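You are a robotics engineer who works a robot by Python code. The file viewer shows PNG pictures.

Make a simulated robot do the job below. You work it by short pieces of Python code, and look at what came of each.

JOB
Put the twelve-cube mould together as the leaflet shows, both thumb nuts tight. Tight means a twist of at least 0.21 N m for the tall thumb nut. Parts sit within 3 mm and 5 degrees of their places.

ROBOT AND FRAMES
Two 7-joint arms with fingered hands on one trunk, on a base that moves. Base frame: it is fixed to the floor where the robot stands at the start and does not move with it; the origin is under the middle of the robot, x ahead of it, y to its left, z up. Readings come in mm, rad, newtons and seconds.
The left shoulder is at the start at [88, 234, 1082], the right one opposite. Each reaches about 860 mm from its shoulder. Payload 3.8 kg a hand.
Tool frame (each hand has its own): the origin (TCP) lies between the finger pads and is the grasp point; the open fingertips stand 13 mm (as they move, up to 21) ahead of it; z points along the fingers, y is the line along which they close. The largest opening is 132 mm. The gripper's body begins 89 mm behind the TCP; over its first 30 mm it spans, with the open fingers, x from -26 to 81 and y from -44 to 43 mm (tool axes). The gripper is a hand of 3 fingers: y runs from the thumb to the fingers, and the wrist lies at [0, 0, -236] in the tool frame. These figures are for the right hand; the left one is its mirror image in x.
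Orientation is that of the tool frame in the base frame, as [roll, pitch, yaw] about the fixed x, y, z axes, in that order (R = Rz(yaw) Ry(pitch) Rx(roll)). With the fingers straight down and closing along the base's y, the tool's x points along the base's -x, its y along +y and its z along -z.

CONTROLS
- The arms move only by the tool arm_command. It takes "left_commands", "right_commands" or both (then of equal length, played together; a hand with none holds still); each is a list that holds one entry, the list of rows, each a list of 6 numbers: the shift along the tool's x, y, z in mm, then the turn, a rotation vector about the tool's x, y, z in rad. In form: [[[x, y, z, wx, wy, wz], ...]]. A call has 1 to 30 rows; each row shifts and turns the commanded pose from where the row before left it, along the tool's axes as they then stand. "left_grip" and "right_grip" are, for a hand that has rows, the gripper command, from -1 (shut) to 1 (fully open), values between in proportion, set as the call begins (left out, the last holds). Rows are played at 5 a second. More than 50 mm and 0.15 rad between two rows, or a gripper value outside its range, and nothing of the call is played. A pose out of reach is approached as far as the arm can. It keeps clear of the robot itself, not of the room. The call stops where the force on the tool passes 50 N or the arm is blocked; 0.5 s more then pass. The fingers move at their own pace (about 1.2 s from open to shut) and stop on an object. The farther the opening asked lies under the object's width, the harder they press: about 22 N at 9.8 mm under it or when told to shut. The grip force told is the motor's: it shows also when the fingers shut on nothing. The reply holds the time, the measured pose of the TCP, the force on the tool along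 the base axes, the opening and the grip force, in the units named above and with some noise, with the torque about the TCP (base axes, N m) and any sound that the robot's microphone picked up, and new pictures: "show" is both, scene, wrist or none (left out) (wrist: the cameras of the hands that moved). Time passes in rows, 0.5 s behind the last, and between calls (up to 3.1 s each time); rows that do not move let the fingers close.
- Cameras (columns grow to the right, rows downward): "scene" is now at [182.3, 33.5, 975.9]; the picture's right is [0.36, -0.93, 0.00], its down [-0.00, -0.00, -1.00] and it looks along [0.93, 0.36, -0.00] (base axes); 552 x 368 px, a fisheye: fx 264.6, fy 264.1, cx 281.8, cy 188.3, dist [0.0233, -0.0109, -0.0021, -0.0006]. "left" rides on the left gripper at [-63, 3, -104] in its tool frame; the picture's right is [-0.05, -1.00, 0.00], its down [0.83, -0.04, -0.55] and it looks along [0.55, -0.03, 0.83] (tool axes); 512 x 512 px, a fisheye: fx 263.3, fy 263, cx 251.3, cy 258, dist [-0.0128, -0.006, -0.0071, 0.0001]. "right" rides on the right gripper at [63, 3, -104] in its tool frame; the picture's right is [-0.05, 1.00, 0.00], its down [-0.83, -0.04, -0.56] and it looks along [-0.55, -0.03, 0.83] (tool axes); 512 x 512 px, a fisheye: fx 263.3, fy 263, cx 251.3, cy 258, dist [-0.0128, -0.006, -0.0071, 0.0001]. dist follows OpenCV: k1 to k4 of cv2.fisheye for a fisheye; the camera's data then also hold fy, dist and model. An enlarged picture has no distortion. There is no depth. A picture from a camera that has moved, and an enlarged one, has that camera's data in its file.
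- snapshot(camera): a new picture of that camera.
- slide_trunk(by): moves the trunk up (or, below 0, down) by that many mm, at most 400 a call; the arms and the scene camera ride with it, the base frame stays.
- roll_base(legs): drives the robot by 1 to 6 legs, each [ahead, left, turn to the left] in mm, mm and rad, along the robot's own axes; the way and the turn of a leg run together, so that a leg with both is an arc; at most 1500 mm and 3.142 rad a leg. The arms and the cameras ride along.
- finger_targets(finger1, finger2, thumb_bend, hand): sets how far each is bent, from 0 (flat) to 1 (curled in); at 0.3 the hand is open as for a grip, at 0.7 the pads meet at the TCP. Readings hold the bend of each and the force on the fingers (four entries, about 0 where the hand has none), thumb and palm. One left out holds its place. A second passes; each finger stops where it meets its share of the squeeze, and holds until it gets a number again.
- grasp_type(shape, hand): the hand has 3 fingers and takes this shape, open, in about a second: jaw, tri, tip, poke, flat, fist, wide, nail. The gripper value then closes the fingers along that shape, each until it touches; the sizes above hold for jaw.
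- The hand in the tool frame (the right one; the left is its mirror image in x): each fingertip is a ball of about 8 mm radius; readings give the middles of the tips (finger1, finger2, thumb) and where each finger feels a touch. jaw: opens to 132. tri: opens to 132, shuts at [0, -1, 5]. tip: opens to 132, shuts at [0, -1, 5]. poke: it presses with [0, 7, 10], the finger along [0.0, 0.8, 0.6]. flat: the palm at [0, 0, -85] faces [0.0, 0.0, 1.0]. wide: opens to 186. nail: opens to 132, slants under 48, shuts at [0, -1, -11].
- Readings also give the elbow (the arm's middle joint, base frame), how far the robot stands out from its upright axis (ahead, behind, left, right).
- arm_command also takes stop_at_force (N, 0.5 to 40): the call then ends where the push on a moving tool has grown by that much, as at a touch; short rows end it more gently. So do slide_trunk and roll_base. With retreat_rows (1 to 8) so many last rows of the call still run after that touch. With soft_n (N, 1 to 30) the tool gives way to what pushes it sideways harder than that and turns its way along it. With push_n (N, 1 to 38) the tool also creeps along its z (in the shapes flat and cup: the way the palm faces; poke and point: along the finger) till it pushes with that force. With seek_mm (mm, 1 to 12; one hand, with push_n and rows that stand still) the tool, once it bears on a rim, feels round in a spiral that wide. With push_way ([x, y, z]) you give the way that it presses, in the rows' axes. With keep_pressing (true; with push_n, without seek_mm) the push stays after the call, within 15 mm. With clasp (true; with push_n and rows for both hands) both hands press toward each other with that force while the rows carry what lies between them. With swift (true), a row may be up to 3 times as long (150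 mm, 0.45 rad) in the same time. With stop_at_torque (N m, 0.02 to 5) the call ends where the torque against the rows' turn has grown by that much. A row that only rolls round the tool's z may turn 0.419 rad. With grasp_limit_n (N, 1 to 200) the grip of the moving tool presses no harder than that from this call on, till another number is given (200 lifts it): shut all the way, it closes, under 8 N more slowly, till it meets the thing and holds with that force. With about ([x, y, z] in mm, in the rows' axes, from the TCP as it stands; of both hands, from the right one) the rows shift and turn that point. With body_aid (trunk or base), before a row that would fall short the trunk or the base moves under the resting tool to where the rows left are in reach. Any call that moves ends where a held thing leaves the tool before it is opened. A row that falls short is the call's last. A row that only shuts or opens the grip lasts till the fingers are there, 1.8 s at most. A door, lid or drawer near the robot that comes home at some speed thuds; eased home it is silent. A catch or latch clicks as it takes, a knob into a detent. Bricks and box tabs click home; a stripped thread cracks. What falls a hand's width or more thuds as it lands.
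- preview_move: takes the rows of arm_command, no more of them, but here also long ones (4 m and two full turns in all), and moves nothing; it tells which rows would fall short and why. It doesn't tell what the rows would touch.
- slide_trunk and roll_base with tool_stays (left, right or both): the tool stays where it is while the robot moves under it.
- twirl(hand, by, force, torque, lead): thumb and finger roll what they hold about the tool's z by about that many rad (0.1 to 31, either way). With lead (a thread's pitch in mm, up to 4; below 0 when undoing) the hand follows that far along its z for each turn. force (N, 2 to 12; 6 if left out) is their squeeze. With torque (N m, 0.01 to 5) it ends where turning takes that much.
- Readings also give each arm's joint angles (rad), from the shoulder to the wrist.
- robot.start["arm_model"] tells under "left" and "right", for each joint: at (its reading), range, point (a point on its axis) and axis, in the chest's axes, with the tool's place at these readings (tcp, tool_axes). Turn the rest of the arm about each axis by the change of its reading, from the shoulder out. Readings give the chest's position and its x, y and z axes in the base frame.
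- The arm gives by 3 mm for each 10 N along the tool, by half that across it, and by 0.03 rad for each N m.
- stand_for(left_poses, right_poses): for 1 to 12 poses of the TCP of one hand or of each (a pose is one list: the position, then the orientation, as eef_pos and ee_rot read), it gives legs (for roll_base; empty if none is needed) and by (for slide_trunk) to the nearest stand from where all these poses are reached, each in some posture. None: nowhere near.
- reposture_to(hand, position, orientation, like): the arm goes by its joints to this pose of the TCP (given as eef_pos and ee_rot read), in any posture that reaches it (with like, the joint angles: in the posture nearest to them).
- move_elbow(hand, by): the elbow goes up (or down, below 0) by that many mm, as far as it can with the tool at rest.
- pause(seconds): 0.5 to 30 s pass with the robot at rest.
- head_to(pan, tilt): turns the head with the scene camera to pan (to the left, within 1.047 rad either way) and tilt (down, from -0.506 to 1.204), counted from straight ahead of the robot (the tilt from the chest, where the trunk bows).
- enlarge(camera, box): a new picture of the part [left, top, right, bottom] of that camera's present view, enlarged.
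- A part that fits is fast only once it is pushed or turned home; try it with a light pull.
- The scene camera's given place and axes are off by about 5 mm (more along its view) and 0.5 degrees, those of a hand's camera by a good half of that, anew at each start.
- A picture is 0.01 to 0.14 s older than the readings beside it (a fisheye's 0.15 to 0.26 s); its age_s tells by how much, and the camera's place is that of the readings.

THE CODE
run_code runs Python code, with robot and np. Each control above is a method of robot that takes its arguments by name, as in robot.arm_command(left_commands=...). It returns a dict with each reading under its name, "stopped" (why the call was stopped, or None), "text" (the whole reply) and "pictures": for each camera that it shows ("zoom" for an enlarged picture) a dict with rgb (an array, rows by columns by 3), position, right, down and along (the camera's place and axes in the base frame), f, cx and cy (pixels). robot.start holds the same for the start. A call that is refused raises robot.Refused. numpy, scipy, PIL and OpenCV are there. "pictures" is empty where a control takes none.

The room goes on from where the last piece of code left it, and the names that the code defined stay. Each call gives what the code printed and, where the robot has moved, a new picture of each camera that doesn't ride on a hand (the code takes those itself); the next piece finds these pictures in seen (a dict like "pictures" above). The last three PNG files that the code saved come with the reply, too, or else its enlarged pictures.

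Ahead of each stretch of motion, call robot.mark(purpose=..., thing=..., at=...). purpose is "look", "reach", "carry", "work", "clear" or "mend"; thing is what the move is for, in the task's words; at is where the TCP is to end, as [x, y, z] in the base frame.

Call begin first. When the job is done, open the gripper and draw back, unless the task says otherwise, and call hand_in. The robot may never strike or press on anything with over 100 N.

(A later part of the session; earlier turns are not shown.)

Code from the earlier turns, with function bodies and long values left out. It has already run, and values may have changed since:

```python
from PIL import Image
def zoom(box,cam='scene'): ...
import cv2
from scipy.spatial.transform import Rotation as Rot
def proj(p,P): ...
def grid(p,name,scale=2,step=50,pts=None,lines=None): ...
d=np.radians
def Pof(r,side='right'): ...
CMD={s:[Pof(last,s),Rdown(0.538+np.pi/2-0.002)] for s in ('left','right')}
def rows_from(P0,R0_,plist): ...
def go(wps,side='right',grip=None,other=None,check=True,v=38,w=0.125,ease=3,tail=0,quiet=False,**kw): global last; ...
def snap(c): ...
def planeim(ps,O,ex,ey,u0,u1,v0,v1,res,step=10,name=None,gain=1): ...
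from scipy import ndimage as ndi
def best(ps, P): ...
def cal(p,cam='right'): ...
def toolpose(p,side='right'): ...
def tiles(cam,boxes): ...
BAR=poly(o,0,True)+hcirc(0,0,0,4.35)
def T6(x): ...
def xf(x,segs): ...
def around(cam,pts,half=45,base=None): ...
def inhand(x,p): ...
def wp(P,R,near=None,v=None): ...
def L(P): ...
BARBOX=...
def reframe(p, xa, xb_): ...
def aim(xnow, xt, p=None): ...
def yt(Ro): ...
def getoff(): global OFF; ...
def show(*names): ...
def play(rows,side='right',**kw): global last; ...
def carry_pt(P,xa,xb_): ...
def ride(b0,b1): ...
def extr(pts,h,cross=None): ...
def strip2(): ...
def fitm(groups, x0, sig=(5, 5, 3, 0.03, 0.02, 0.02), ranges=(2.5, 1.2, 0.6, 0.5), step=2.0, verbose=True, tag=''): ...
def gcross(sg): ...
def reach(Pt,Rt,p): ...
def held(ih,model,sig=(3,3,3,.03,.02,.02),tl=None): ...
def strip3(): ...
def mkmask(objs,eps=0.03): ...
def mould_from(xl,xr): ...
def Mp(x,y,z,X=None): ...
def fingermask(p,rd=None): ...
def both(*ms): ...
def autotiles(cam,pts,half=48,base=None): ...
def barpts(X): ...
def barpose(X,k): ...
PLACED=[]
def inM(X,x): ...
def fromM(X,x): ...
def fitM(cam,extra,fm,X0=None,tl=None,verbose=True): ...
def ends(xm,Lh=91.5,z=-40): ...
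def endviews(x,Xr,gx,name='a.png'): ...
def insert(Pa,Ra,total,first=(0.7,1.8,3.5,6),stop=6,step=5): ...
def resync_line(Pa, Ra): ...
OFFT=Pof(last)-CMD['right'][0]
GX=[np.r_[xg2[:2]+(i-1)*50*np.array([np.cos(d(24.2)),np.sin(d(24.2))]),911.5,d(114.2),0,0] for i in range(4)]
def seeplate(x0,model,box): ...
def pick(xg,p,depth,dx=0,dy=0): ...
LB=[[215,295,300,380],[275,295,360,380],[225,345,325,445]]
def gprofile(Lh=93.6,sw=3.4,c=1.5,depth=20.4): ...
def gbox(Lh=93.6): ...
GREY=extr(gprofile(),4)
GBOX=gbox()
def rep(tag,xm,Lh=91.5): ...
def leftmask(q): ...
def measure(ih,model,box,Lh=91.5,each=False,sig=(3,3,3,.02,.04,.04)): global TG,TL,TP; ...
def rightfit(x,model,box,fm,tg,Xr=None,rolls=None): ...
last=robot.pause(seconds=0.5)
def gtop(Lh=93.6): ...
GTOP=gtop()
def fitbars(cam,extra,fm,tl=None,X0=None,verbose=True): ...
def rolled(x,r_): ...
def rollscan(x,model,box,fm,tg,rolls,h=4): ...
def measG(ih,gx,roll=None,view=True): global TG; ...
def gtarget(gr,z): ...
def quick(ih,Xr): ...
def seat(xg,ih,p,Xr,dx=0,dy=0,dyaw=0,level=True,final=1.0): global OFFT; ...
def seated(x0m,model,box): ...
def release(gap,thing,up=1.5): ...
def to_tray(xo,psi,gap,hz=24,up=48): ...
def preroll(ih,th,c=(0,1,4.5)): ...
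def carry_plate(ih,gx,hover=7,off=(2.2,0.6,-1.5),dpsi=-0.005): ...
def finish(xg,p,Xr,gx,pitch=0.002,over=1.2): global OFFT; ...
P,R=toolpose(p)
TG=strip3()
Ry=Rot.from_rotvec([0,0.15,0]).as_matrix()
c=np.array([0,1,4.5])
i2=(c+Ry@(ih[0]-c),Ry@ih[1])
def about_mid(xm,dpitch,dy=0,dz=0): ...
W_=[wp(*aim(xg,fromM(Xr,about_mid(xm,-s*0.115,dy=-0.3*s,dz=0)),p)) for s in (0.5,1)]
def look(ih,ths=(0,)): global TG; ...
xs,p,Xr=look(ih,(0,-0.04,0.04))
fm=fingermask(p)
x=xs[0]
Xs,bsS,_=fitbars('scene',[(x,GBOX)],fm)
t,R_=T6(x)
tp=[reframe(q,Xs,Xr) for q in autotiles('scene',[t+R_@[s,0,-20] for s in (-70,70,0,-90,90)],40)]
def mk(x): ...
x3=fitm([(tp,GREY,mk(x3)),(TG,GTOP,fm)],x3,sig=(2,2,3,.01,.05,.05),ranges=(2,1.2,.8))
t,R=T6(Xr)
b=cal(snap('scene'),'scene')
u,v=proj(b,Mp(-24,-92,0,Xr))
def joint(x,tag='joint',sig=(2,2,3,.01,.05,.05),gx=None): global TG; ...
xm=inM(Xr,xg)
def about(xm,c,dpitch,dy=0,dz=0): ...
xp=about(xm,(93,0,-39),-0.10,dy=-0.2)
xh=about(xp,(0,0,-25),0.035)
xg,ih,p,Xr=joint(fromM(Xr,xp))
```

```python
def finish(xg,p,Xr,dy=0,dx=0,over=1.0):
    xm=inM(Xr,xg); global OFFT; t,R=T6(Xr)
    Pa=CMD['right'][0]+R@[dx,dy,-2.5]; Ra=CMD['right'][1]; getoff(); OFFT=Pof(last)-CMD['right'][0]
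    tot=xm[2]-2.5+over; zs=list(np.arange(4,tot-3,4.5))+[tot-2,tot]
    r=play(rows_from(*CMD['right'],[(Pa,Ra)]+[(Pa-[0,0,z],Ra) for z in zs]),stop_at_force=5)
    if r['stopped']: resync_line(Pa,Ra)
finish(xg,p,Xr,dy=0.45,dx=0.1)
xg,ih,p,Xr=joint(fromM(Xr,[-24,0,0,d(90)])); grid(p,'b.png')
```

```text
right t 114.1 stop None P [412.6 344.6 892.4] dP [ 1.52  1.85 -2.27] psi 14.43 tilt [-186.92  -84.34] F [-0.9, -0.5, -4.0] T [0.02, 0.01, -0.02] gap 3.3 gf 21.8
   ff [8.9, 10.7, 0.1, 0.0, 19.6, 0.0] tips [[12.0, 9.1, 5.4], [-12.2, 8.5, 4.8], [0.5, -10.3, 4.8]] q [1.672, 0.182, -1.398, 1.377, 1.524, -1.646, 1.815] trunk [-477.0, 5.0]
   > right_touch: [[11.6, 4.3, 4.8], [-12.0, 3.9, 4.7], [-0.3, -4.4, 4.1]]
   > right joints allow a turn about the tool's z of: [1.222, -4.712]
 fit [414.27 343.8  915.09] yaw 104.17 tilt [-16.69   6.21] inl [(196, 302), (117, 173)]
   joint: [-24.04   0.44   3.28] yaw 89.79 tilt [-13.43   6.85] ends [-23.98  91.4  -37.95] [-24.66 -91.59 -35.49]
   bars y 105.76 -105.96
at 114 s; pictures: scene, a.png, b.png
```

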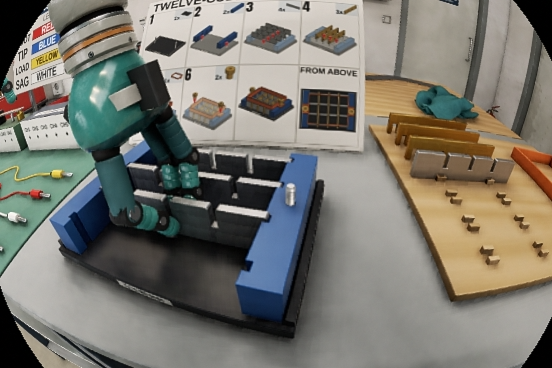

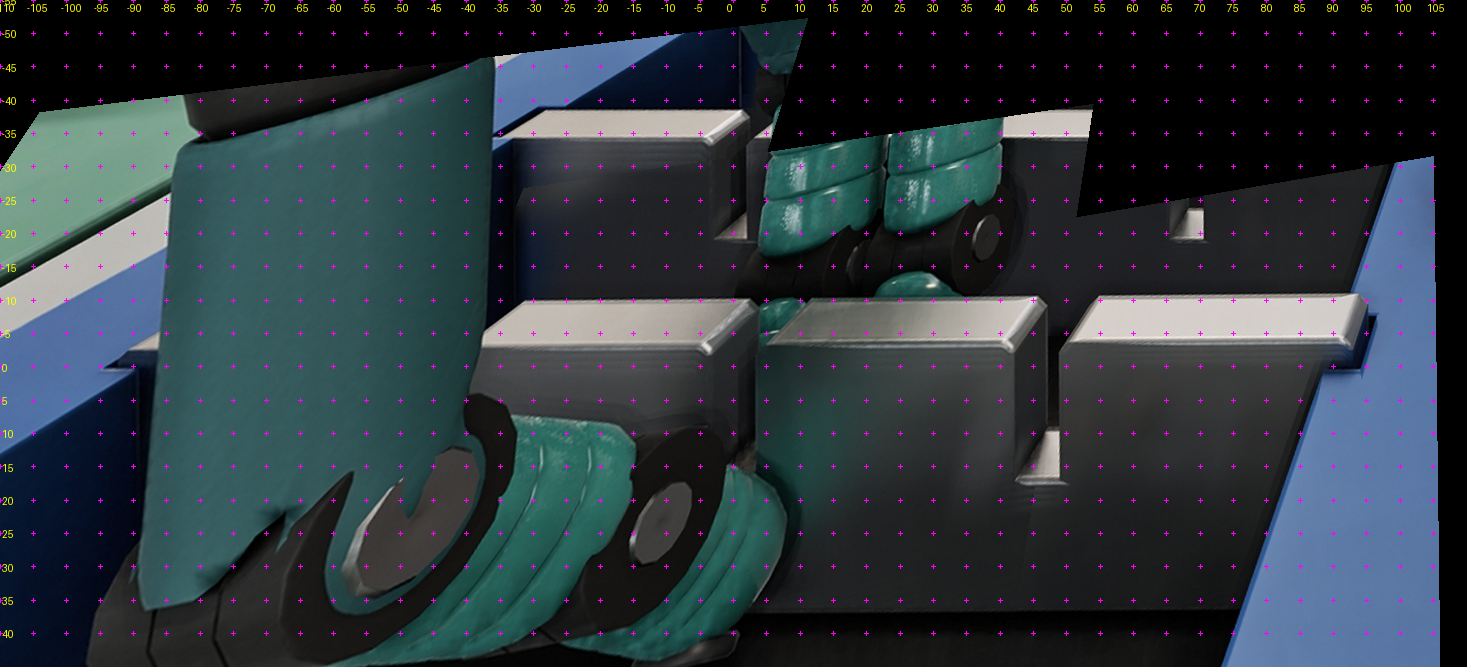

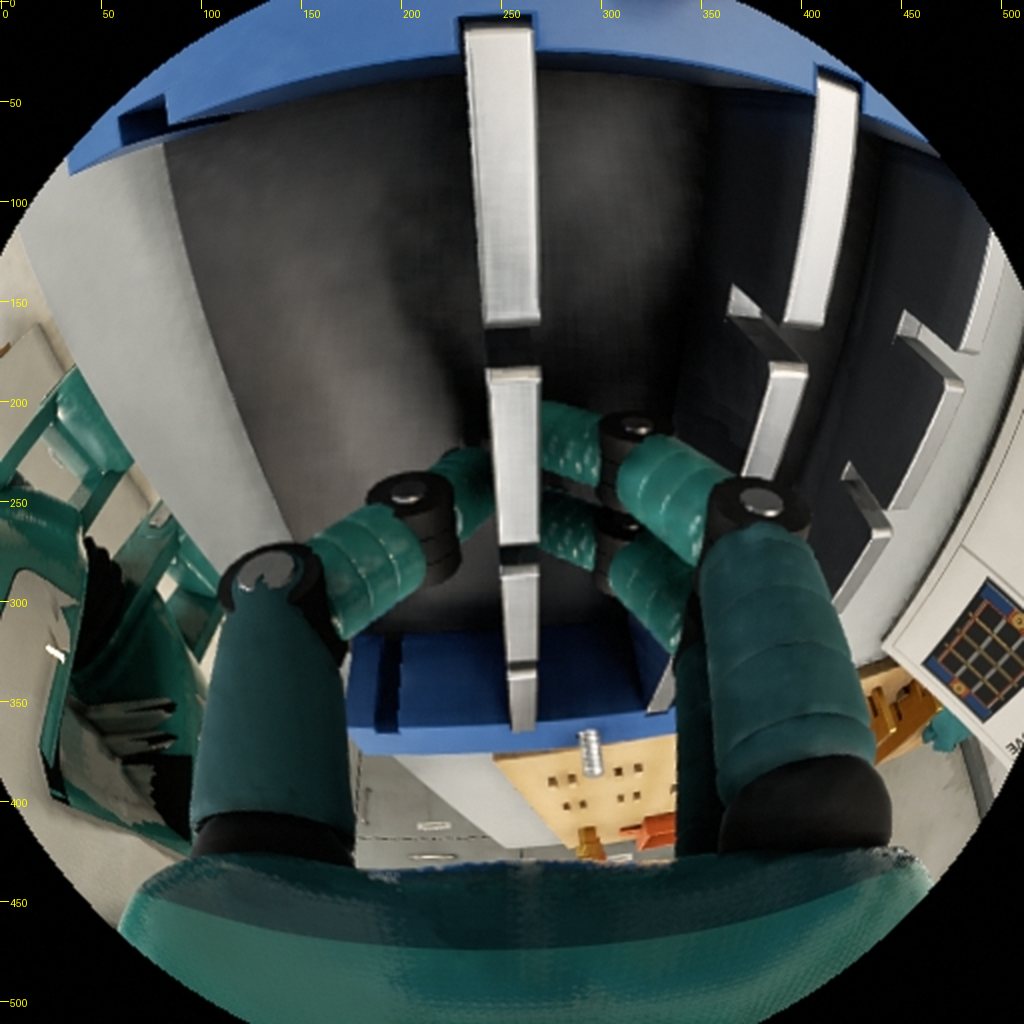

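```python
P0=CMD['right'][0]
r=play(rows_from(*CMD['right'],[(P0-[0,0,1.5],CMD['right'][1]),(P0-[0,0,2.8],CMD['right'][1])]))
release(19,'third grey plate',up=2)
xg,ih,p,Xr=joint(fromM(Xr,[-24,0,0,d(90)]),sig=(2,2,3,.01,.02,.02))
```

```text
right t 114.7 stop None P [412.5 344.6 892. ] dP [1.42 1.85 0.13] psi 14.31 tilt [-185.15  -83.47] F [-0.4, -0.8, 2.1] T [0.02, -0.02, 0.04] gap 3.3 gf 21.2
   ff [9.5, 11.4, 0.0, 0.0, 21.3, 0.0] tips [[12.0, 9.1, 5.4], [-12.2, 8.5, 4.8], [0.5, -10.3, 4.8]] q [1.67, 0.18, -1.398, 1.375, 1.522, -1.644, 1.815] trunk [-477.0, 5.0]
   > right_touch: [[12.5, 4.0, 5.0], [-12.4, 4.0, 4.7], [-0.5, -3.6, 4.1]]
   > right joints allow a turn about the tool's z of: [1.222, -4.712]
right t 117.2 stop None P [411.1 343.8 891.9] dP [ 0.02  1.05 -1.97] psi 14.33 tilt [-183.43  -86.15] F [-3.3, -0.9, 2.5] T [0.12, -0.17, -0.02] gap 18.2 gf 0.1
   ff [3.3, 0.1, 0.0, 0.1, 0.1, 0.0] tips [[11.7, 15.7, 5.3], [-12.4, 17.0, 5.2], [0.8, -19.1, 3.7]] q [1.67, 0.18, -1.398, 1.379, 1.52, -1.644, 1.819] trunk [-477.0, 5.0]
   > right_touch: [[11.1, 47.2, -21.9], -, -]
   > right joints allow a turn about the tool's z of: [1.222, -4.712]
 fit [412.91 344.05 913.82] yaw 104.13 tilt [  3.6  -22.63] inl [(188, 319), (126, 173)]
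   joint: [-24.46   0.36  -0.16] yaw 89.83 tilt [ -2.77 -24.47] ends [-23.2   91.75 -40.39] [-23.76 -91.25 -39.9 ]
   bars y 105.78 -105.91
at 117 s; pictures: scene, a.png
```

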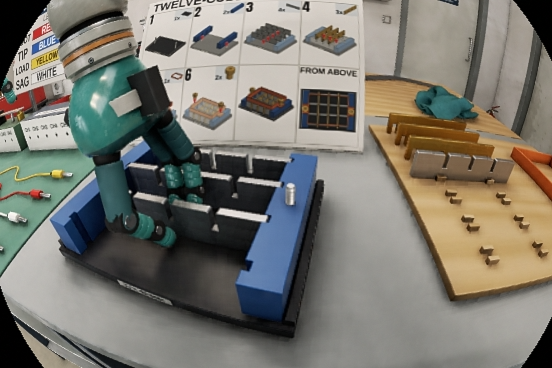

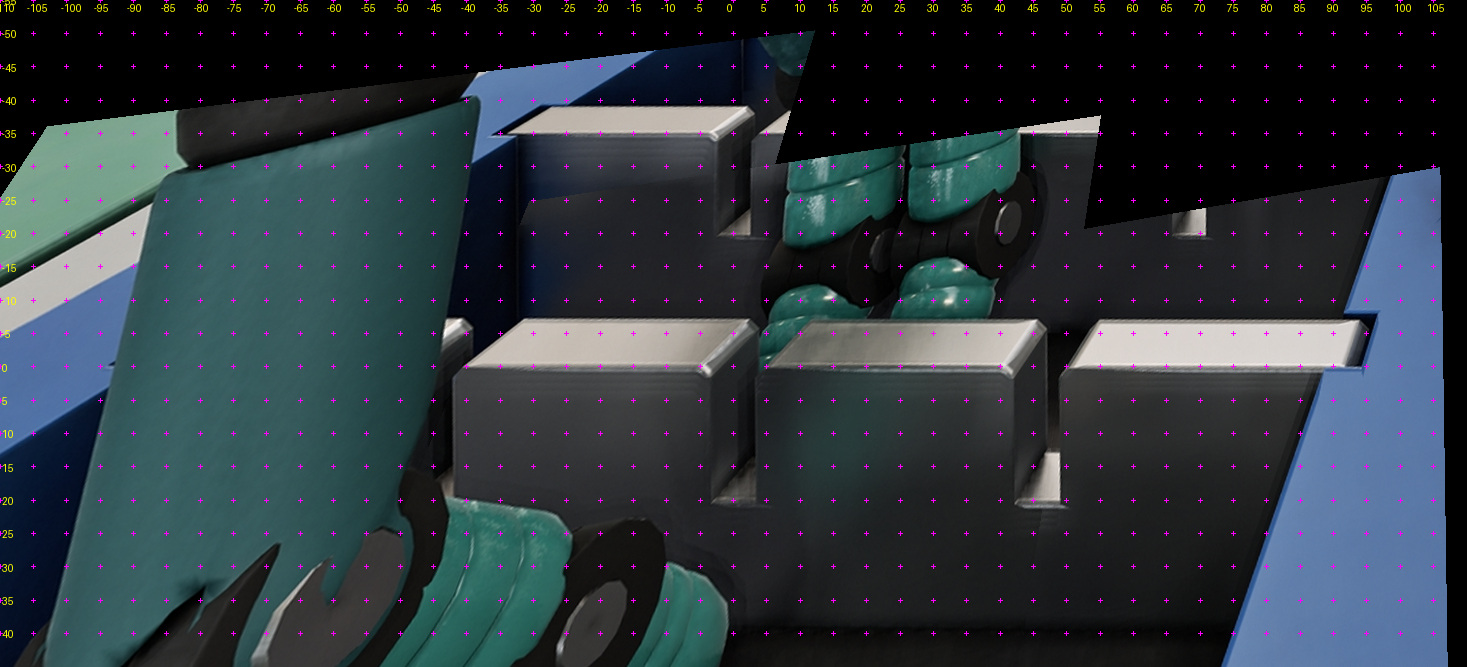

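```python
PLACED.append((np.array([-24,0,0,d(90),0,0]),GBOX))
robot.mark(purpose='reach',thing='fourth grey plate',at=L(GX[3][:3]-[0,0,22]))
GX[3][:2]=np.array([631.2,38.8])+50*np.array([np.cos(d(24.25)),np.sin(d(24.25))])-[1.8,0]
r=to_tray(GX[3],d(24.4),20)
xg,p=seeplate(GX[3],GTOP,[[0,1,0,1,-100,-99]])
pick(xg,p,21.3,dx=-0.3)
p=snap('right'); grid(p,'b.png')
xg=fitm([(strip3(),GTOP,fingermask(p))],xg,sig=(3,3,3,.02,.01,.01),ranges=(4,2.5,1.2,.6,.5)); ih=inhand(xg,p); print(ih)
assert abs(ih[0][1])<2 and last['right_gripper_force']>15
robot.mark(purpose='carry',thing='fourth grey plate into the near grooves',at=L(Mp(-72,0,-22)))
ih=preroll(ih,0.055)
r=carry_plate(ih,-72,off=(1.6,1.0,-1.5))
xg,ih,p,Xr,gr=measG(ih,-72); print(ih[0]); grid(p,'b.png')
```

```text
rows 18
right t 121.3 stop None P [675.5  59.9 932.5] dP [ 0.51  0.56 -3.  ] psi 24.19 tilt [ 5.62 -0.32] F [0.3, 0.5, -0.1] T [-0.03, -0.04, -0.05] gap 19.0 gf 0.0
   ff [0.0, 0.1, 0.0, 0.1, 0.0, 0.0] tips [[12.0, 18.6, 5.7], [-11.7, 17.7, 4.9], [0.8, -19.1, 3.7]] q [1.318, 1.262, -1.157, 1.778, 1.58, -1.482, 0.92] trunk [-477.0, 5.0]
   > right joints allow a turn about the tool's z of: [2.094, -3.84]
tray fit [677.87  60.31 910.99] yaw 114.24 tilt [1.74 0.81] inl [(135, 173)]
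   in hand [ 0.37  1.17 22.63]
rows 5
right t 122.7 stop None P [676.4  59.2 888.4] dP [ 0.38 -0.74 -3.17] psi 24.42 tilt [-2.89  1.53] F [-0.1, -0.4, -0.6] T [0.0, 0.01, 0.01] gap 19.0 gf 0.1
   ff [0.0, 0.2, 0.0, 0.0, 0.0, 0.1] tips [[12.0, 18.6, 5.7], [-11.7, 17.7, 4.9], [0.8, -19.1, 3.7]] q [1.251, 1.216, -1.187, 1.747, 1.511, -1.419, 0.911] trunk [-477.0, 5.0]
   > right joints allow a turn about the tool's z of: [2.094, -3.84]
right t 124.0 stop None P [676.8  59.5 888.4] dP [ 0.78 -0.44 -3.17] psi 24.42 tilt [-2.89  1.53] F [0.3, 1.8, -0.7] T [0.02, 0.0, -0.02] gap 3.5 gf 22.8
   ff [10.0, 9.1, 0.1, 0.0, 18.2, 0.0] tips [[11.5, 9.4, 5.5], [-12.5, 9.1, 5.1], [0.2, -10.6, 3.9]] q [1.253, 1.216, -1.187, 1.747, 1.511, -1.417, 0.913] trunk [-477.0, 5.0]
   > right_touch: [[11.4, 4.6, 4.9], [-10.9, 3.8, 5.2], [0.6, -3.7, 4.4]]
   > right joints allow a turn about the tool's z of: [2.094, -3.84]
 fit [676.92  61.42 909.74] yaw 114.17 tilt [3.37 1.68] inl [(142, 173)]
(array([  0.45,  -0.61, -21.47]), array([[ 1.,  0., -0.],
       [ 0., -1., -0.],
       [-0.,  0., -1.]]))
rows 21
right t 128.4 stop None P [367.7 329.4 939.9] dP [ 1.82 -0.51 -0.57] psi 14.57 tilt [  9.82 -49.72] F [1.1, 0.2, -4.2] T [-0.01, -0.01, 0.0] gap 3.2 gf 22.3
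   ff [10.0, 9.0, 0.0, 0.1, 19.2, 0.0] tips [[11.5, 9.4, 5.5], [-12.5, 9.1, 5.1], [0.2, -10.6, 3.9]] q [1.67, 0.3, -1.286, 1.735, 1.475, -1.592, 2.046] trunk [-477.0, 5.0]
   > right_touch: [[10.8, 4.0, 4.8], [-12.2, 4.4, 4.2], [-0.6, -3.7, 4.0]]
   > right joints allow a turn about the tool's z of: [1.047, -5.061]
top fit [367.1  331.47 960.02] yaw 105.36 tilt [-23.89   0.  ] inl [(118, 173)]
mould right fit [435.62 350.65 914.02] yaw 14.29 tilt [-2.42  2.25] inl [(168, 216)]
   bars [  0.15 105.77] -0.07 [  -0.04 -105.71] 0.21
   roll peaks [ 60. 100.  28.  32.] [245. 229. 228. 227.]
   right: [-71.26  -1.75  45.79] yaw 91.03 tilt [-22.36  59.91] ends [-75.35  88.82   3.93] [-71.95 -94.11   7.82]
   left : [-71.42  -2.97  46.04] yaw 91.04 tilt [-19.19  48.72] ends [-75.08  87.73   4.42] [-71.67 -95.21   7.77]
   grooves [-71.87  91.85  -0.03] [-72.1  -91.97  -0.01] err L -3.49 R 0.15
[  1.02   0.78 -20.34]
at 128 s; pictures: scene, a.png, b.png
```

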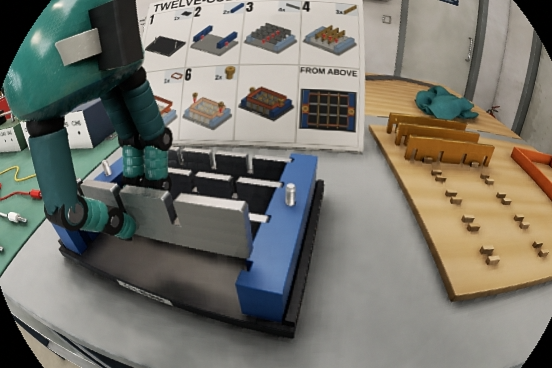

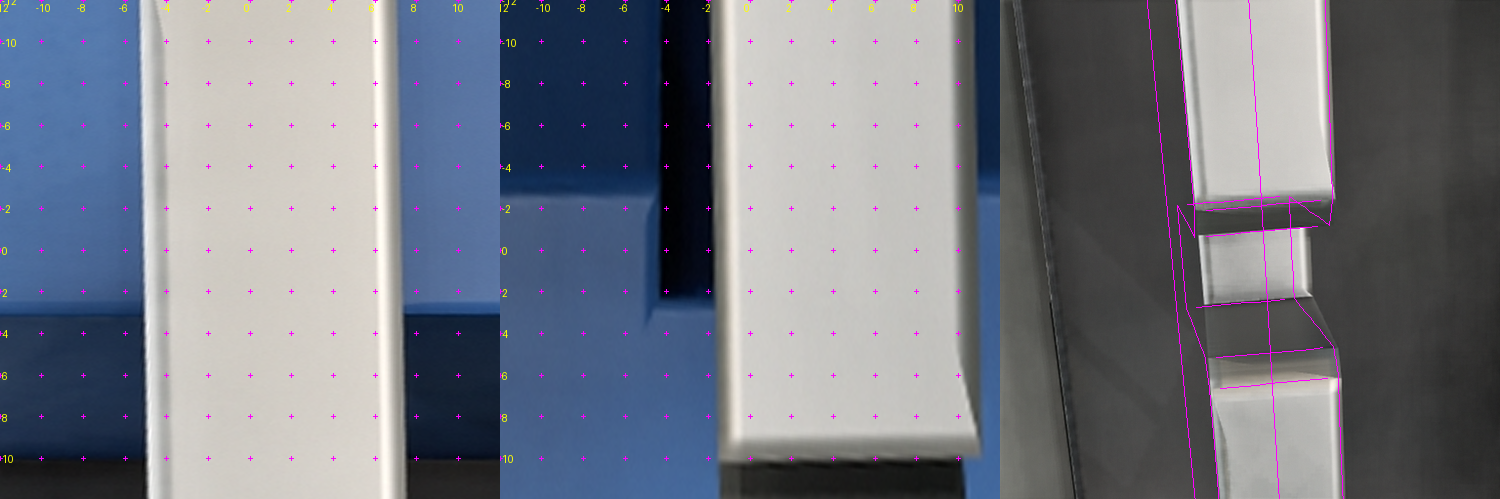

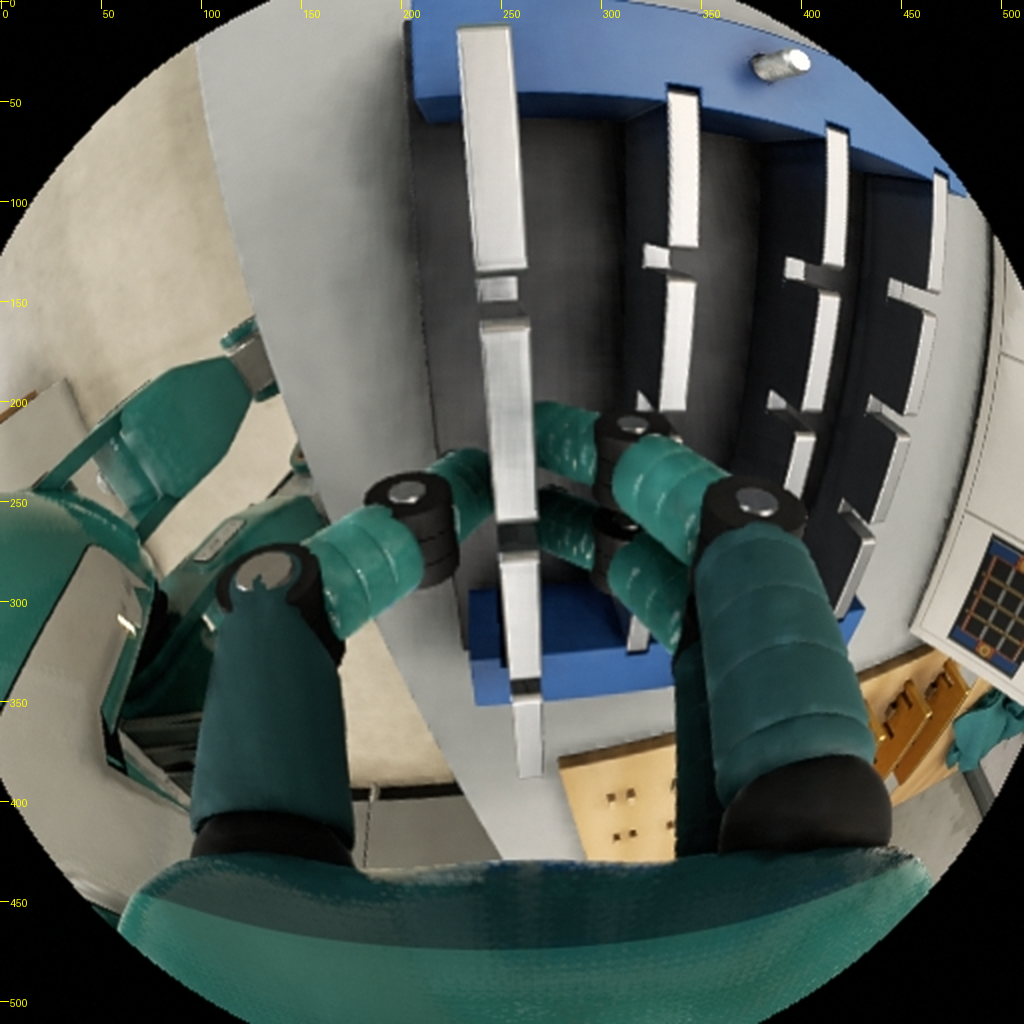

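```python
xg2,ih2,p,Xr,gr=measG(ih,-72,roll=0.005)
Image.open('a.png').save('b.png')
xj,ihj,pj,Xj=joint(xg2)
print(CMD['right'][0],Pof(last),last['right_ft_force'])
grid(p,'c.png')
```

```text
top fit [367.12 331.46 960.06] yaw 105.33 tilt [-41.05  63.24] inl [(125, 173)]
mould right fit [435.68 350.7  913.98] yaw 14.28 tilt [-2.78  1.81] inl [(163, 207)]
   bars [  0.1  105.76] -0.06 [  -0.12 -105.74] 0.31
   roll peaks [60. 64. 56. 96.] [233. 229. 228. 228.]
   right: [-71.29  -1.83  45.9 ] yaw 91.09 tilt [-20.75   5.07] ends [-73.23  88.8    4.02] [-69.76 -94.13   7.8 ]
   left : [-71.66  -2.79  46.11] yaw 90.88 tilt [-17.54   5.78] ends [-73.3   87.99   4.52] [-70.49 -94.97   7.71]
   grooves [-71.91  91.84  -0.02] [-72.2  -92.13  -0.01] err L -1.32 R 2.44
 fit [366.64 333.17 961.53] yaw 105.32 tilt [-16.99 -11.52] inl [(204, 338), (83, 173)]
   joint: [-71.29  -0.01  47.32] yaw 91.03 tilt [-17.47  -9.67] ends [-72.54  90.77   5.72] [-69.26 -92.18   8.95]
   bars y 105.77 -105.73
[365.88 329.91 940.47] [367.7 329.4 939.9] [1.1, 0.2, -4.2]
at 128 s; pictures: b.png, a.png, c.png
```

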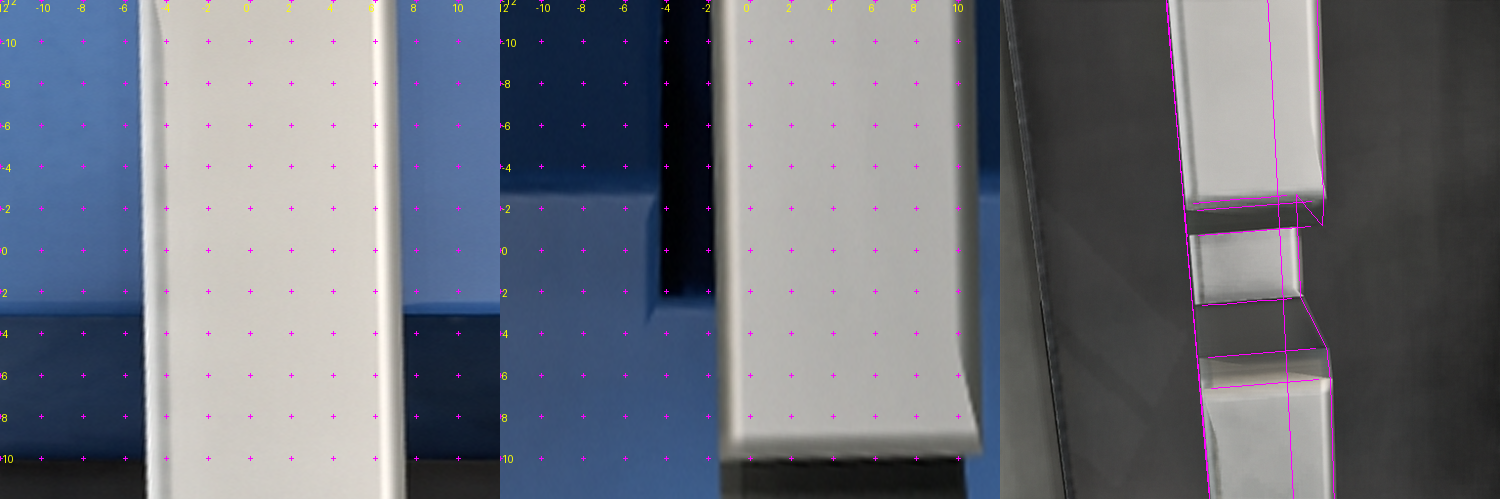

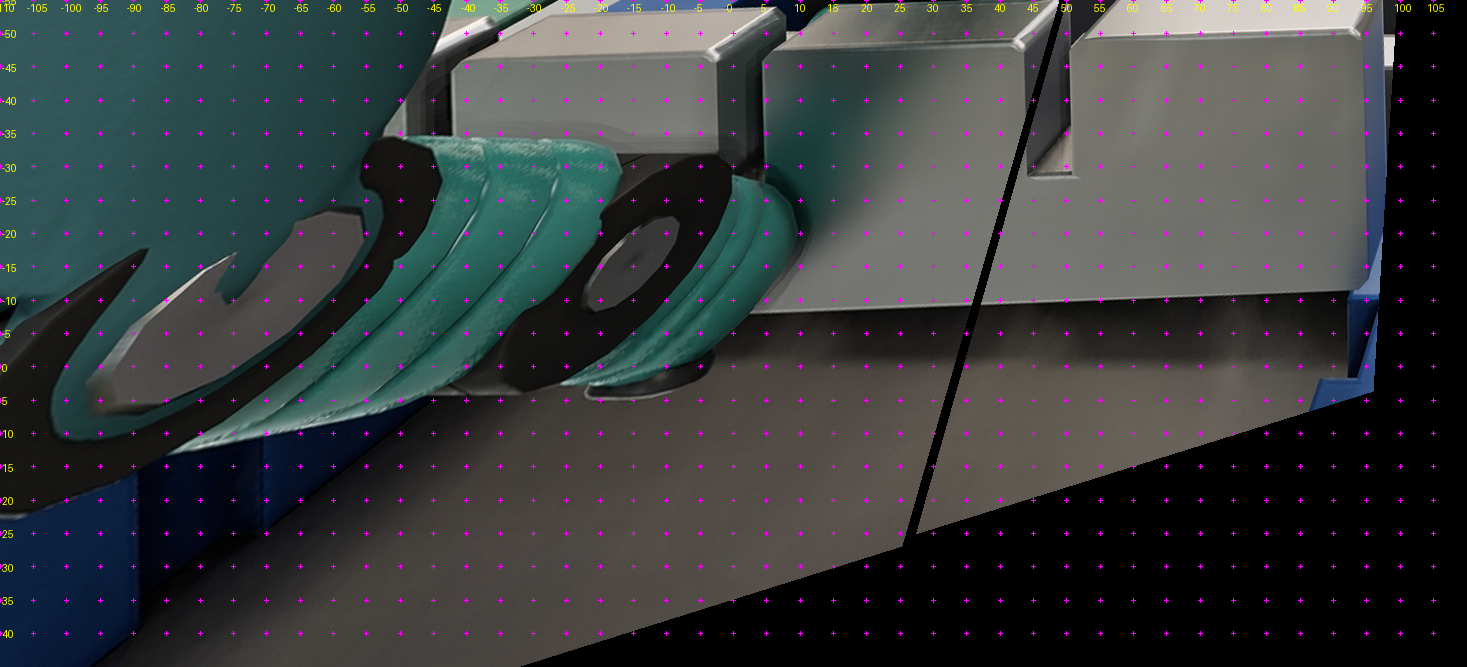

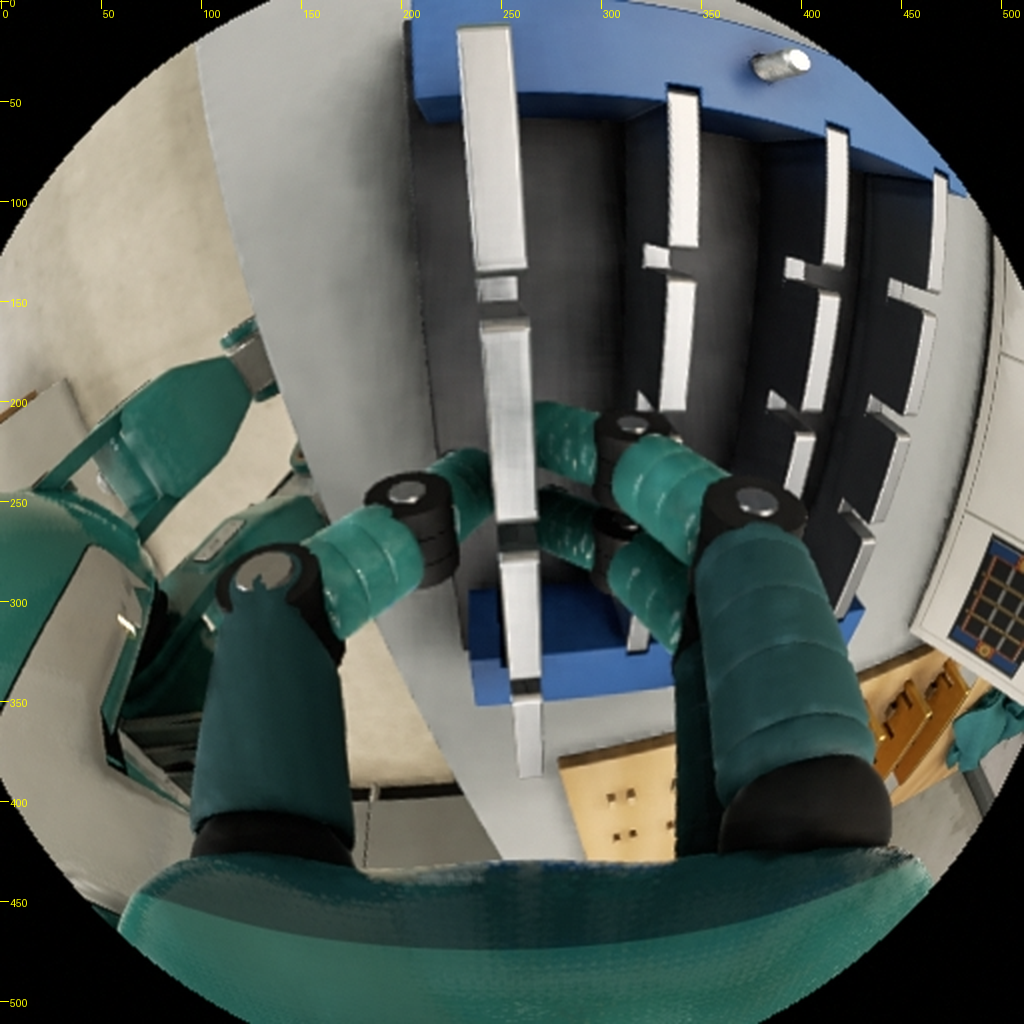

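```python
def silh(tl,x,s,z,half=7.0,w=1.0):
    t,R=T6(x); ys=np.arange(-half,half,0.02); C=t+R@[s,0,z]; q=best(tl,C)
    Q=C+ys[None,:,None]*R[:,1]+np.linspace(-w,w,7)[:,None,None]*R[:,0]
    uv=proj(q,Q).astype(np.float32); pr=cv2.remap(q['rgb'],uv[...,0],uv[...,1],cv2.INTER_LINEAR).astype(float).mean((0,2))
    g=ndi.gaussian_filter1d(pr,5,order=1); a=(ys>-5.6)&(ys<-2.6); b=(ys>2.6)&(ys<5.6)
    return ys[a][np.argmax(g[a])],ys[b][np.argmin(g[b])]
for s,z in [(85,0),(70,0),(55,0),(46,-20.4),(38,0),(20,0),(8,0),(-10,0),(-30,0),(-60,0),(-85,0)]:
    a,b=silh(TG,xg2,s,z); print(s,z,'%.2f %.2f  c %.2f w %.2f'%(a,b,(a+b)/2,b-a))
t,R=T6(xg2); print(R.T@(TG[0]['position']-t))
```

```text
85 0 -3.82 3.88  c 0.03 w 7.70
70 0 -4.18 3.92  c -0.13 w 8.10
55 0 -3.78 3.92  c 0.07 w 7.70
46 -20.4 -3.84 3.84  c -0.00 w 7.68
38 0 -3.74 3.94  c 0.10 w 7.68
20 0 -3.50 3.52  c 0.01 w 7.02
8 0 -3.44 3.58  c 0.07 w 7.02
-10 0 -3.38 3.66  c 0.14 w 7.04
-30 0 -3.34 4.08  c 0.37 w 7.42
-60 0 -3.26 3.78  c 0.26 w 7.04
-85 0 -3.18 3.82  c 0.32 w 7.00
[58.95  4.08 83.42]
at 128 s; pictures: none, as the robot has not moved
```

```python
xg=xg2; xm=inM(Xr,xg)
xt=np.array([-72.0,-0.55,42.8,d(89.92),0.0,0.003])
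Pa,Ra=aim(xg,fromM(Xr,xt),p); print(Pa-CMD['right'][0])
P0,R0=CMD['right']
robot.mark(purpose='carry',thing='fourth grey plate',at=L(Pa-[0,0,42]))
Rm=Rot.from_rotvec(Rot.from_matrix(Ra@R0.T).as_rotvec()*.7).as_matrix()@R0
rows=rows_from(P0,R0,[(P0+(Pa-P0)*[.7,.7,.35],Rm),(Pa+[0,0,0.8],Ra),(Pa,Ra)])+[[0.]*6]*1
play(rows)
xg,ih,p,Xr,gr=measG(ih2,-72,roll=0.003)
for s,z in [(70,0),(55,0),(46,-20.4),(38,0)]:
    a,b=silh(TG,xg,s,z); print(s,z,'%.2f %.2f  c %.2f w %.2f'%(a,b,(a+b)/2,b-a))
Image.open('a.png').save('b.png')
xj,ihj,pj,Xj=joint(xg)
```

```text
[-1.08  1.47 -3.12]
right t 129.3 stop None P [366.2 332.  935.6] dP [ 1.4   0.62 -1.75] psi 13.11 tilt [ 26.77 -48.79] F [0.4, -0.1, -4.4] T [-0.02, -0.02, -0.01] gap 3.2 gf 21.7
   ff [10.0, 9.0, 0.1, 0.1, 19.2, 0.1] tips [[11.5, 9.4, 5.5], [-12.5, 9.1, 5.1], [0.2, -10.6, 3.9]] q [1.66, 0.304, -1.29, 1.749, 1.454, -1.578, 2.079] trunk [-477.0, 5.0]
   > right_touch: [[11.6, 4.4, 4.8], [-12.8, 4.2, 4.7], [0.0, -4.0, 3.7]]
   > right joints allow a turn about the tool's z of: [0.873, -5.061]
top fit [366.35 331.95 956.27] yaw 104.10 tilt [-6.01  7.65] inl [(119, 173)]
mould right fit [436.37 349.79 912.86] yaw 14.30 tilt [-1.17  0.38] inl [(170, 215)]
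   bars [  0.11 105.76] -0.03 [  -0.1 -106.1] 0.11
   roll peaks [12. 20. 16. 28.] [374. 312. 276. 202.]
   right: [-72.29  -0.04  43.36] yaw 89.80 tilt [-2.91  3.  ] ends [-72.09  91.34   3.09] [-72.72 -91.65   3.62]
   left : [-72.38  -1.1   43.64] yaw 89.88 tilt [-1.63 -4.64] ends [-72.01  90.34   3.49] [-72.39 -92.66   3.79]
   grooves [-71.9   91.81  -0.01] [-72.13 -92.23   0.  ] err L -0.19 R -0.59
70 0 -4.20 3.92  c -0.14 w 8.12
55 0 -3.78 3.94  c 0.08 w 7.72
46 -20.4 -3.82 3.86  c 0.02 w 7.68
38 0 -3.72 3.98  c 0.13 w 7.70
 fit [365.93 333.86 957.69] yaw 104.09 tilt [ 0.55 -9.28] inl [(225, 351), (92, 173)]
   joint: [-72.22   1.91  44.78] yaw 89.79 tilt [-0.66 -9.75] ends [-71.51  93.39   4.73] [-72.16 -89.61   4.84]
   bars y 105.77 -106.09
at 129 s; pictures: scene, b.png, a.png
```

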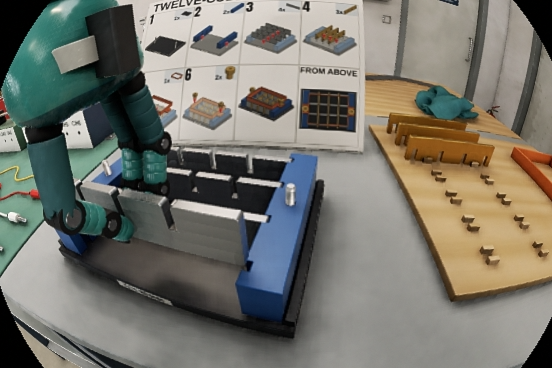

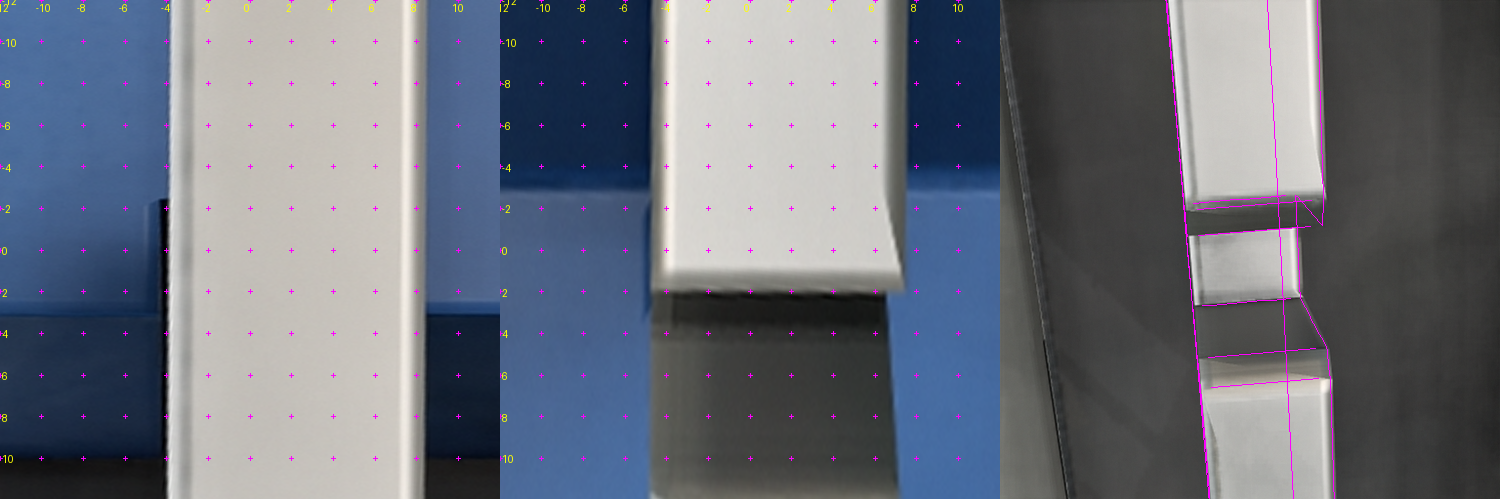

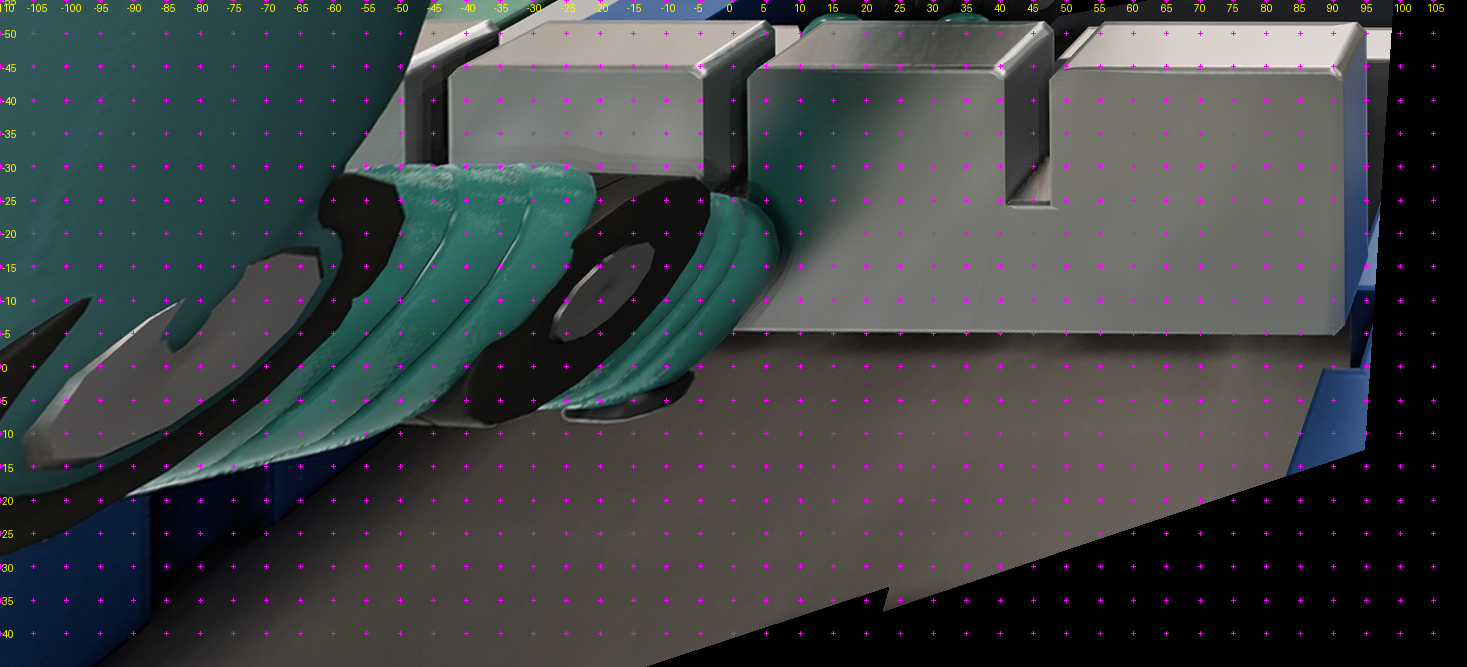

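```python
fm=fingermask(pj)
Xs,bsS,_=fitbars('scene',[(xg,GBOX)],fm)
print(inM(Xj,Xs))
tp=[reframe(q,Xs,Xj) for q in around('scene',[Mp(-76,-90,0,Xj),Mp(-28,-60,0,Xj)],45)]
t,R=T6(Xj)
ims=[]
for q in tp:
    ims.append(np.array(grid(q,None,scale=1.4,step=0,lines=xf(xg,GREY)+xf(barpose(Xj,-1),BAR)+xf(fromM(Xj,PLACED[-1][0]),GREY))))
Image.fromarray(np.hstack(ims)).save('a.png')
Image.fromarray(np.hstack([cv2.resize(q['rgb'],None,fx=1.4,fy=1.4,interpolation=cv2.INTER_CUBIC) for q in tp])).save('b.png')
print([x for x,b in PLACED])
```

```text
mould scene fit [435.82 348.83 915.51] yaw 14.51 tilt [2.2  0.69] inl [(175, 197)]
   bars [  0.84 105.72] -0.19 [  -0.03 -105.75] -0.24
[-0.77 -0.79  2.65  0.    0.   -0.  ]
[array([72.  ,  0.  ,  0.  ,  1.57,  0.  ,  0.  ]), array([24.  ,  0.  ,  0.  ,  1.57,  0.  ,  0.  ]), array([-24.  ,   0.  ,   0.  ,   1.57,   0.  ,   0.  ])]
at 129 s; pictures: a.png, b.png
```

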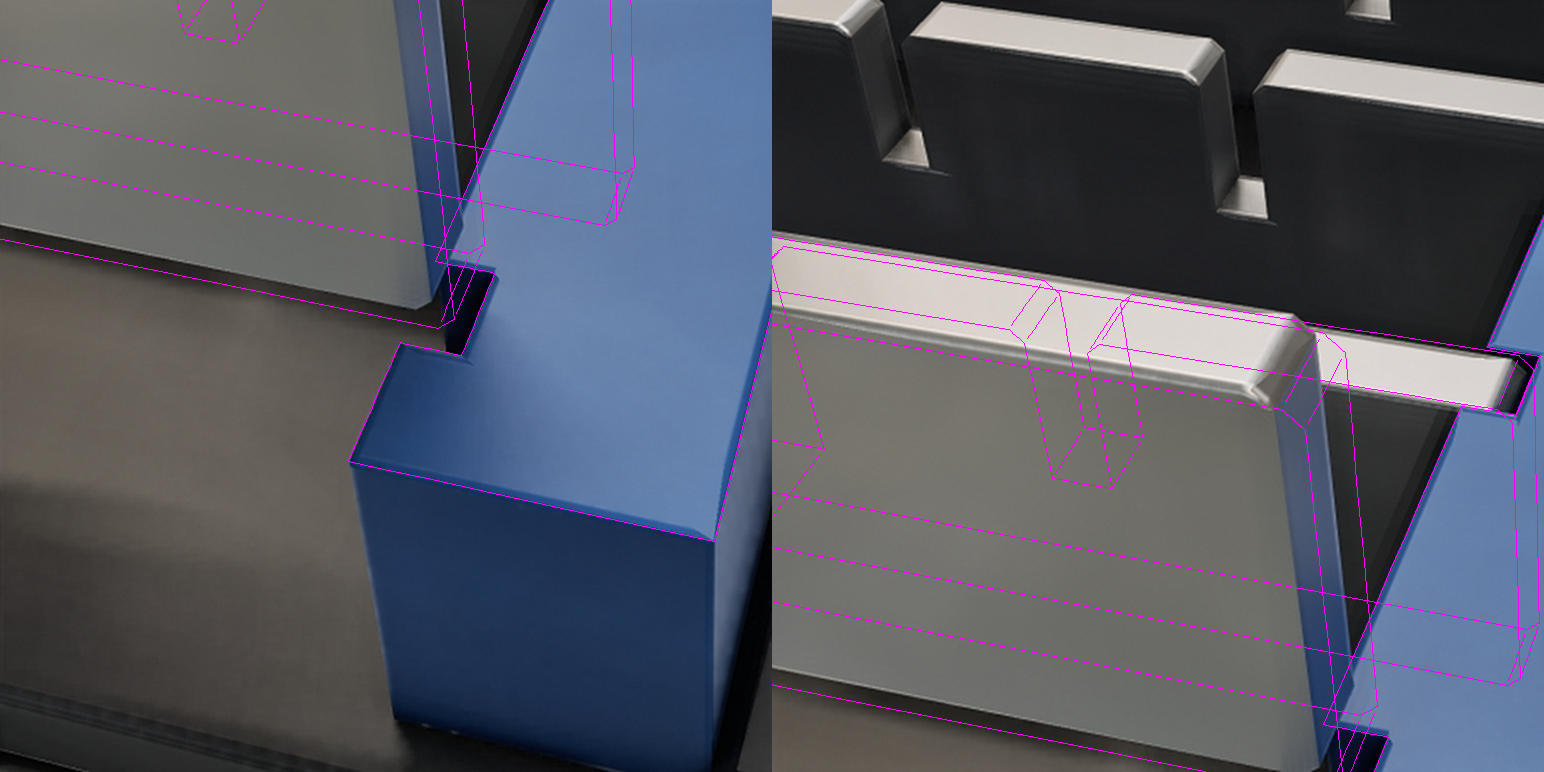

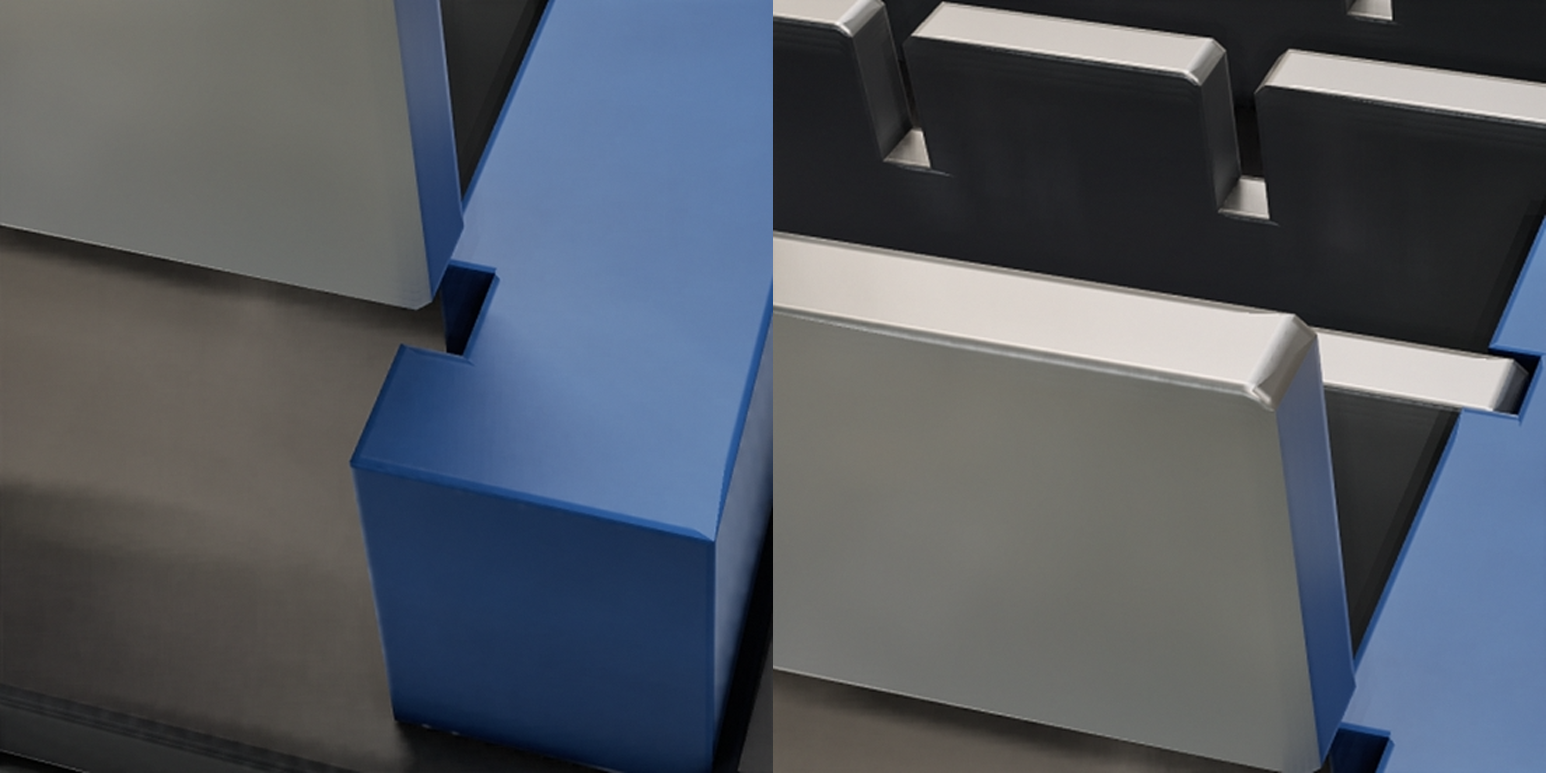

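```python
lm=leftmask(None); Xl,bl,tl=fitbars('left',[(xg,GBOX)],both(fm,lm),tl=tiles('left',LB))
print(inM(Xj,Xl))
tq=[reframe(q,Xl,Xj) for q in around('left',[Mp(-72,92,12,Xj)],40)]
print('left cam in mould',T6(Xj)[1].T@(tq[0]['position']-Xj[:3]))
q=tq[0]
ims=[np.array(grid(q,None,scale=1.0,step=0,lines=xf(x_,GREY)+xf(barpose(Xj,1),BAR))) for x_ in (xg,xj)]+[q['rgb']]
Image.fromarray(np.hstack(ims)).save('a.png')
tr=around('right',[T6(xg)[0]+T6(xg)[1]@[s,0,0] for s in (88,46,0,-46,-88)],22)
ims=[np.hstack([cv2.resize(np.array(grid(q,None,scale=1.0,step=0,lines=xf(x_,GTOP))),(320,320)) for q in tr]) for x_ in (xg,xj)]
Image.fromarray(np.vstack(ims+[np.hstack([cv2.resize(q['rgb'],(320,320)) for q in tr])])).save('b.png')
```

```text
mould left fit [437.45 352.59 913.44] yaw 14.33 tilt [-0.43 -0.51] inl [(232, 290)]
   bars [  0.04 105.6 ] -0.03 [  -0.08 -105.81] -0.18
[ 1.73  2.45  0.58  0.    0.   -0.  ]
left cam in mould [-73.07 390.96 222.27]
at 129 s; pictures: a.png, b.png
```

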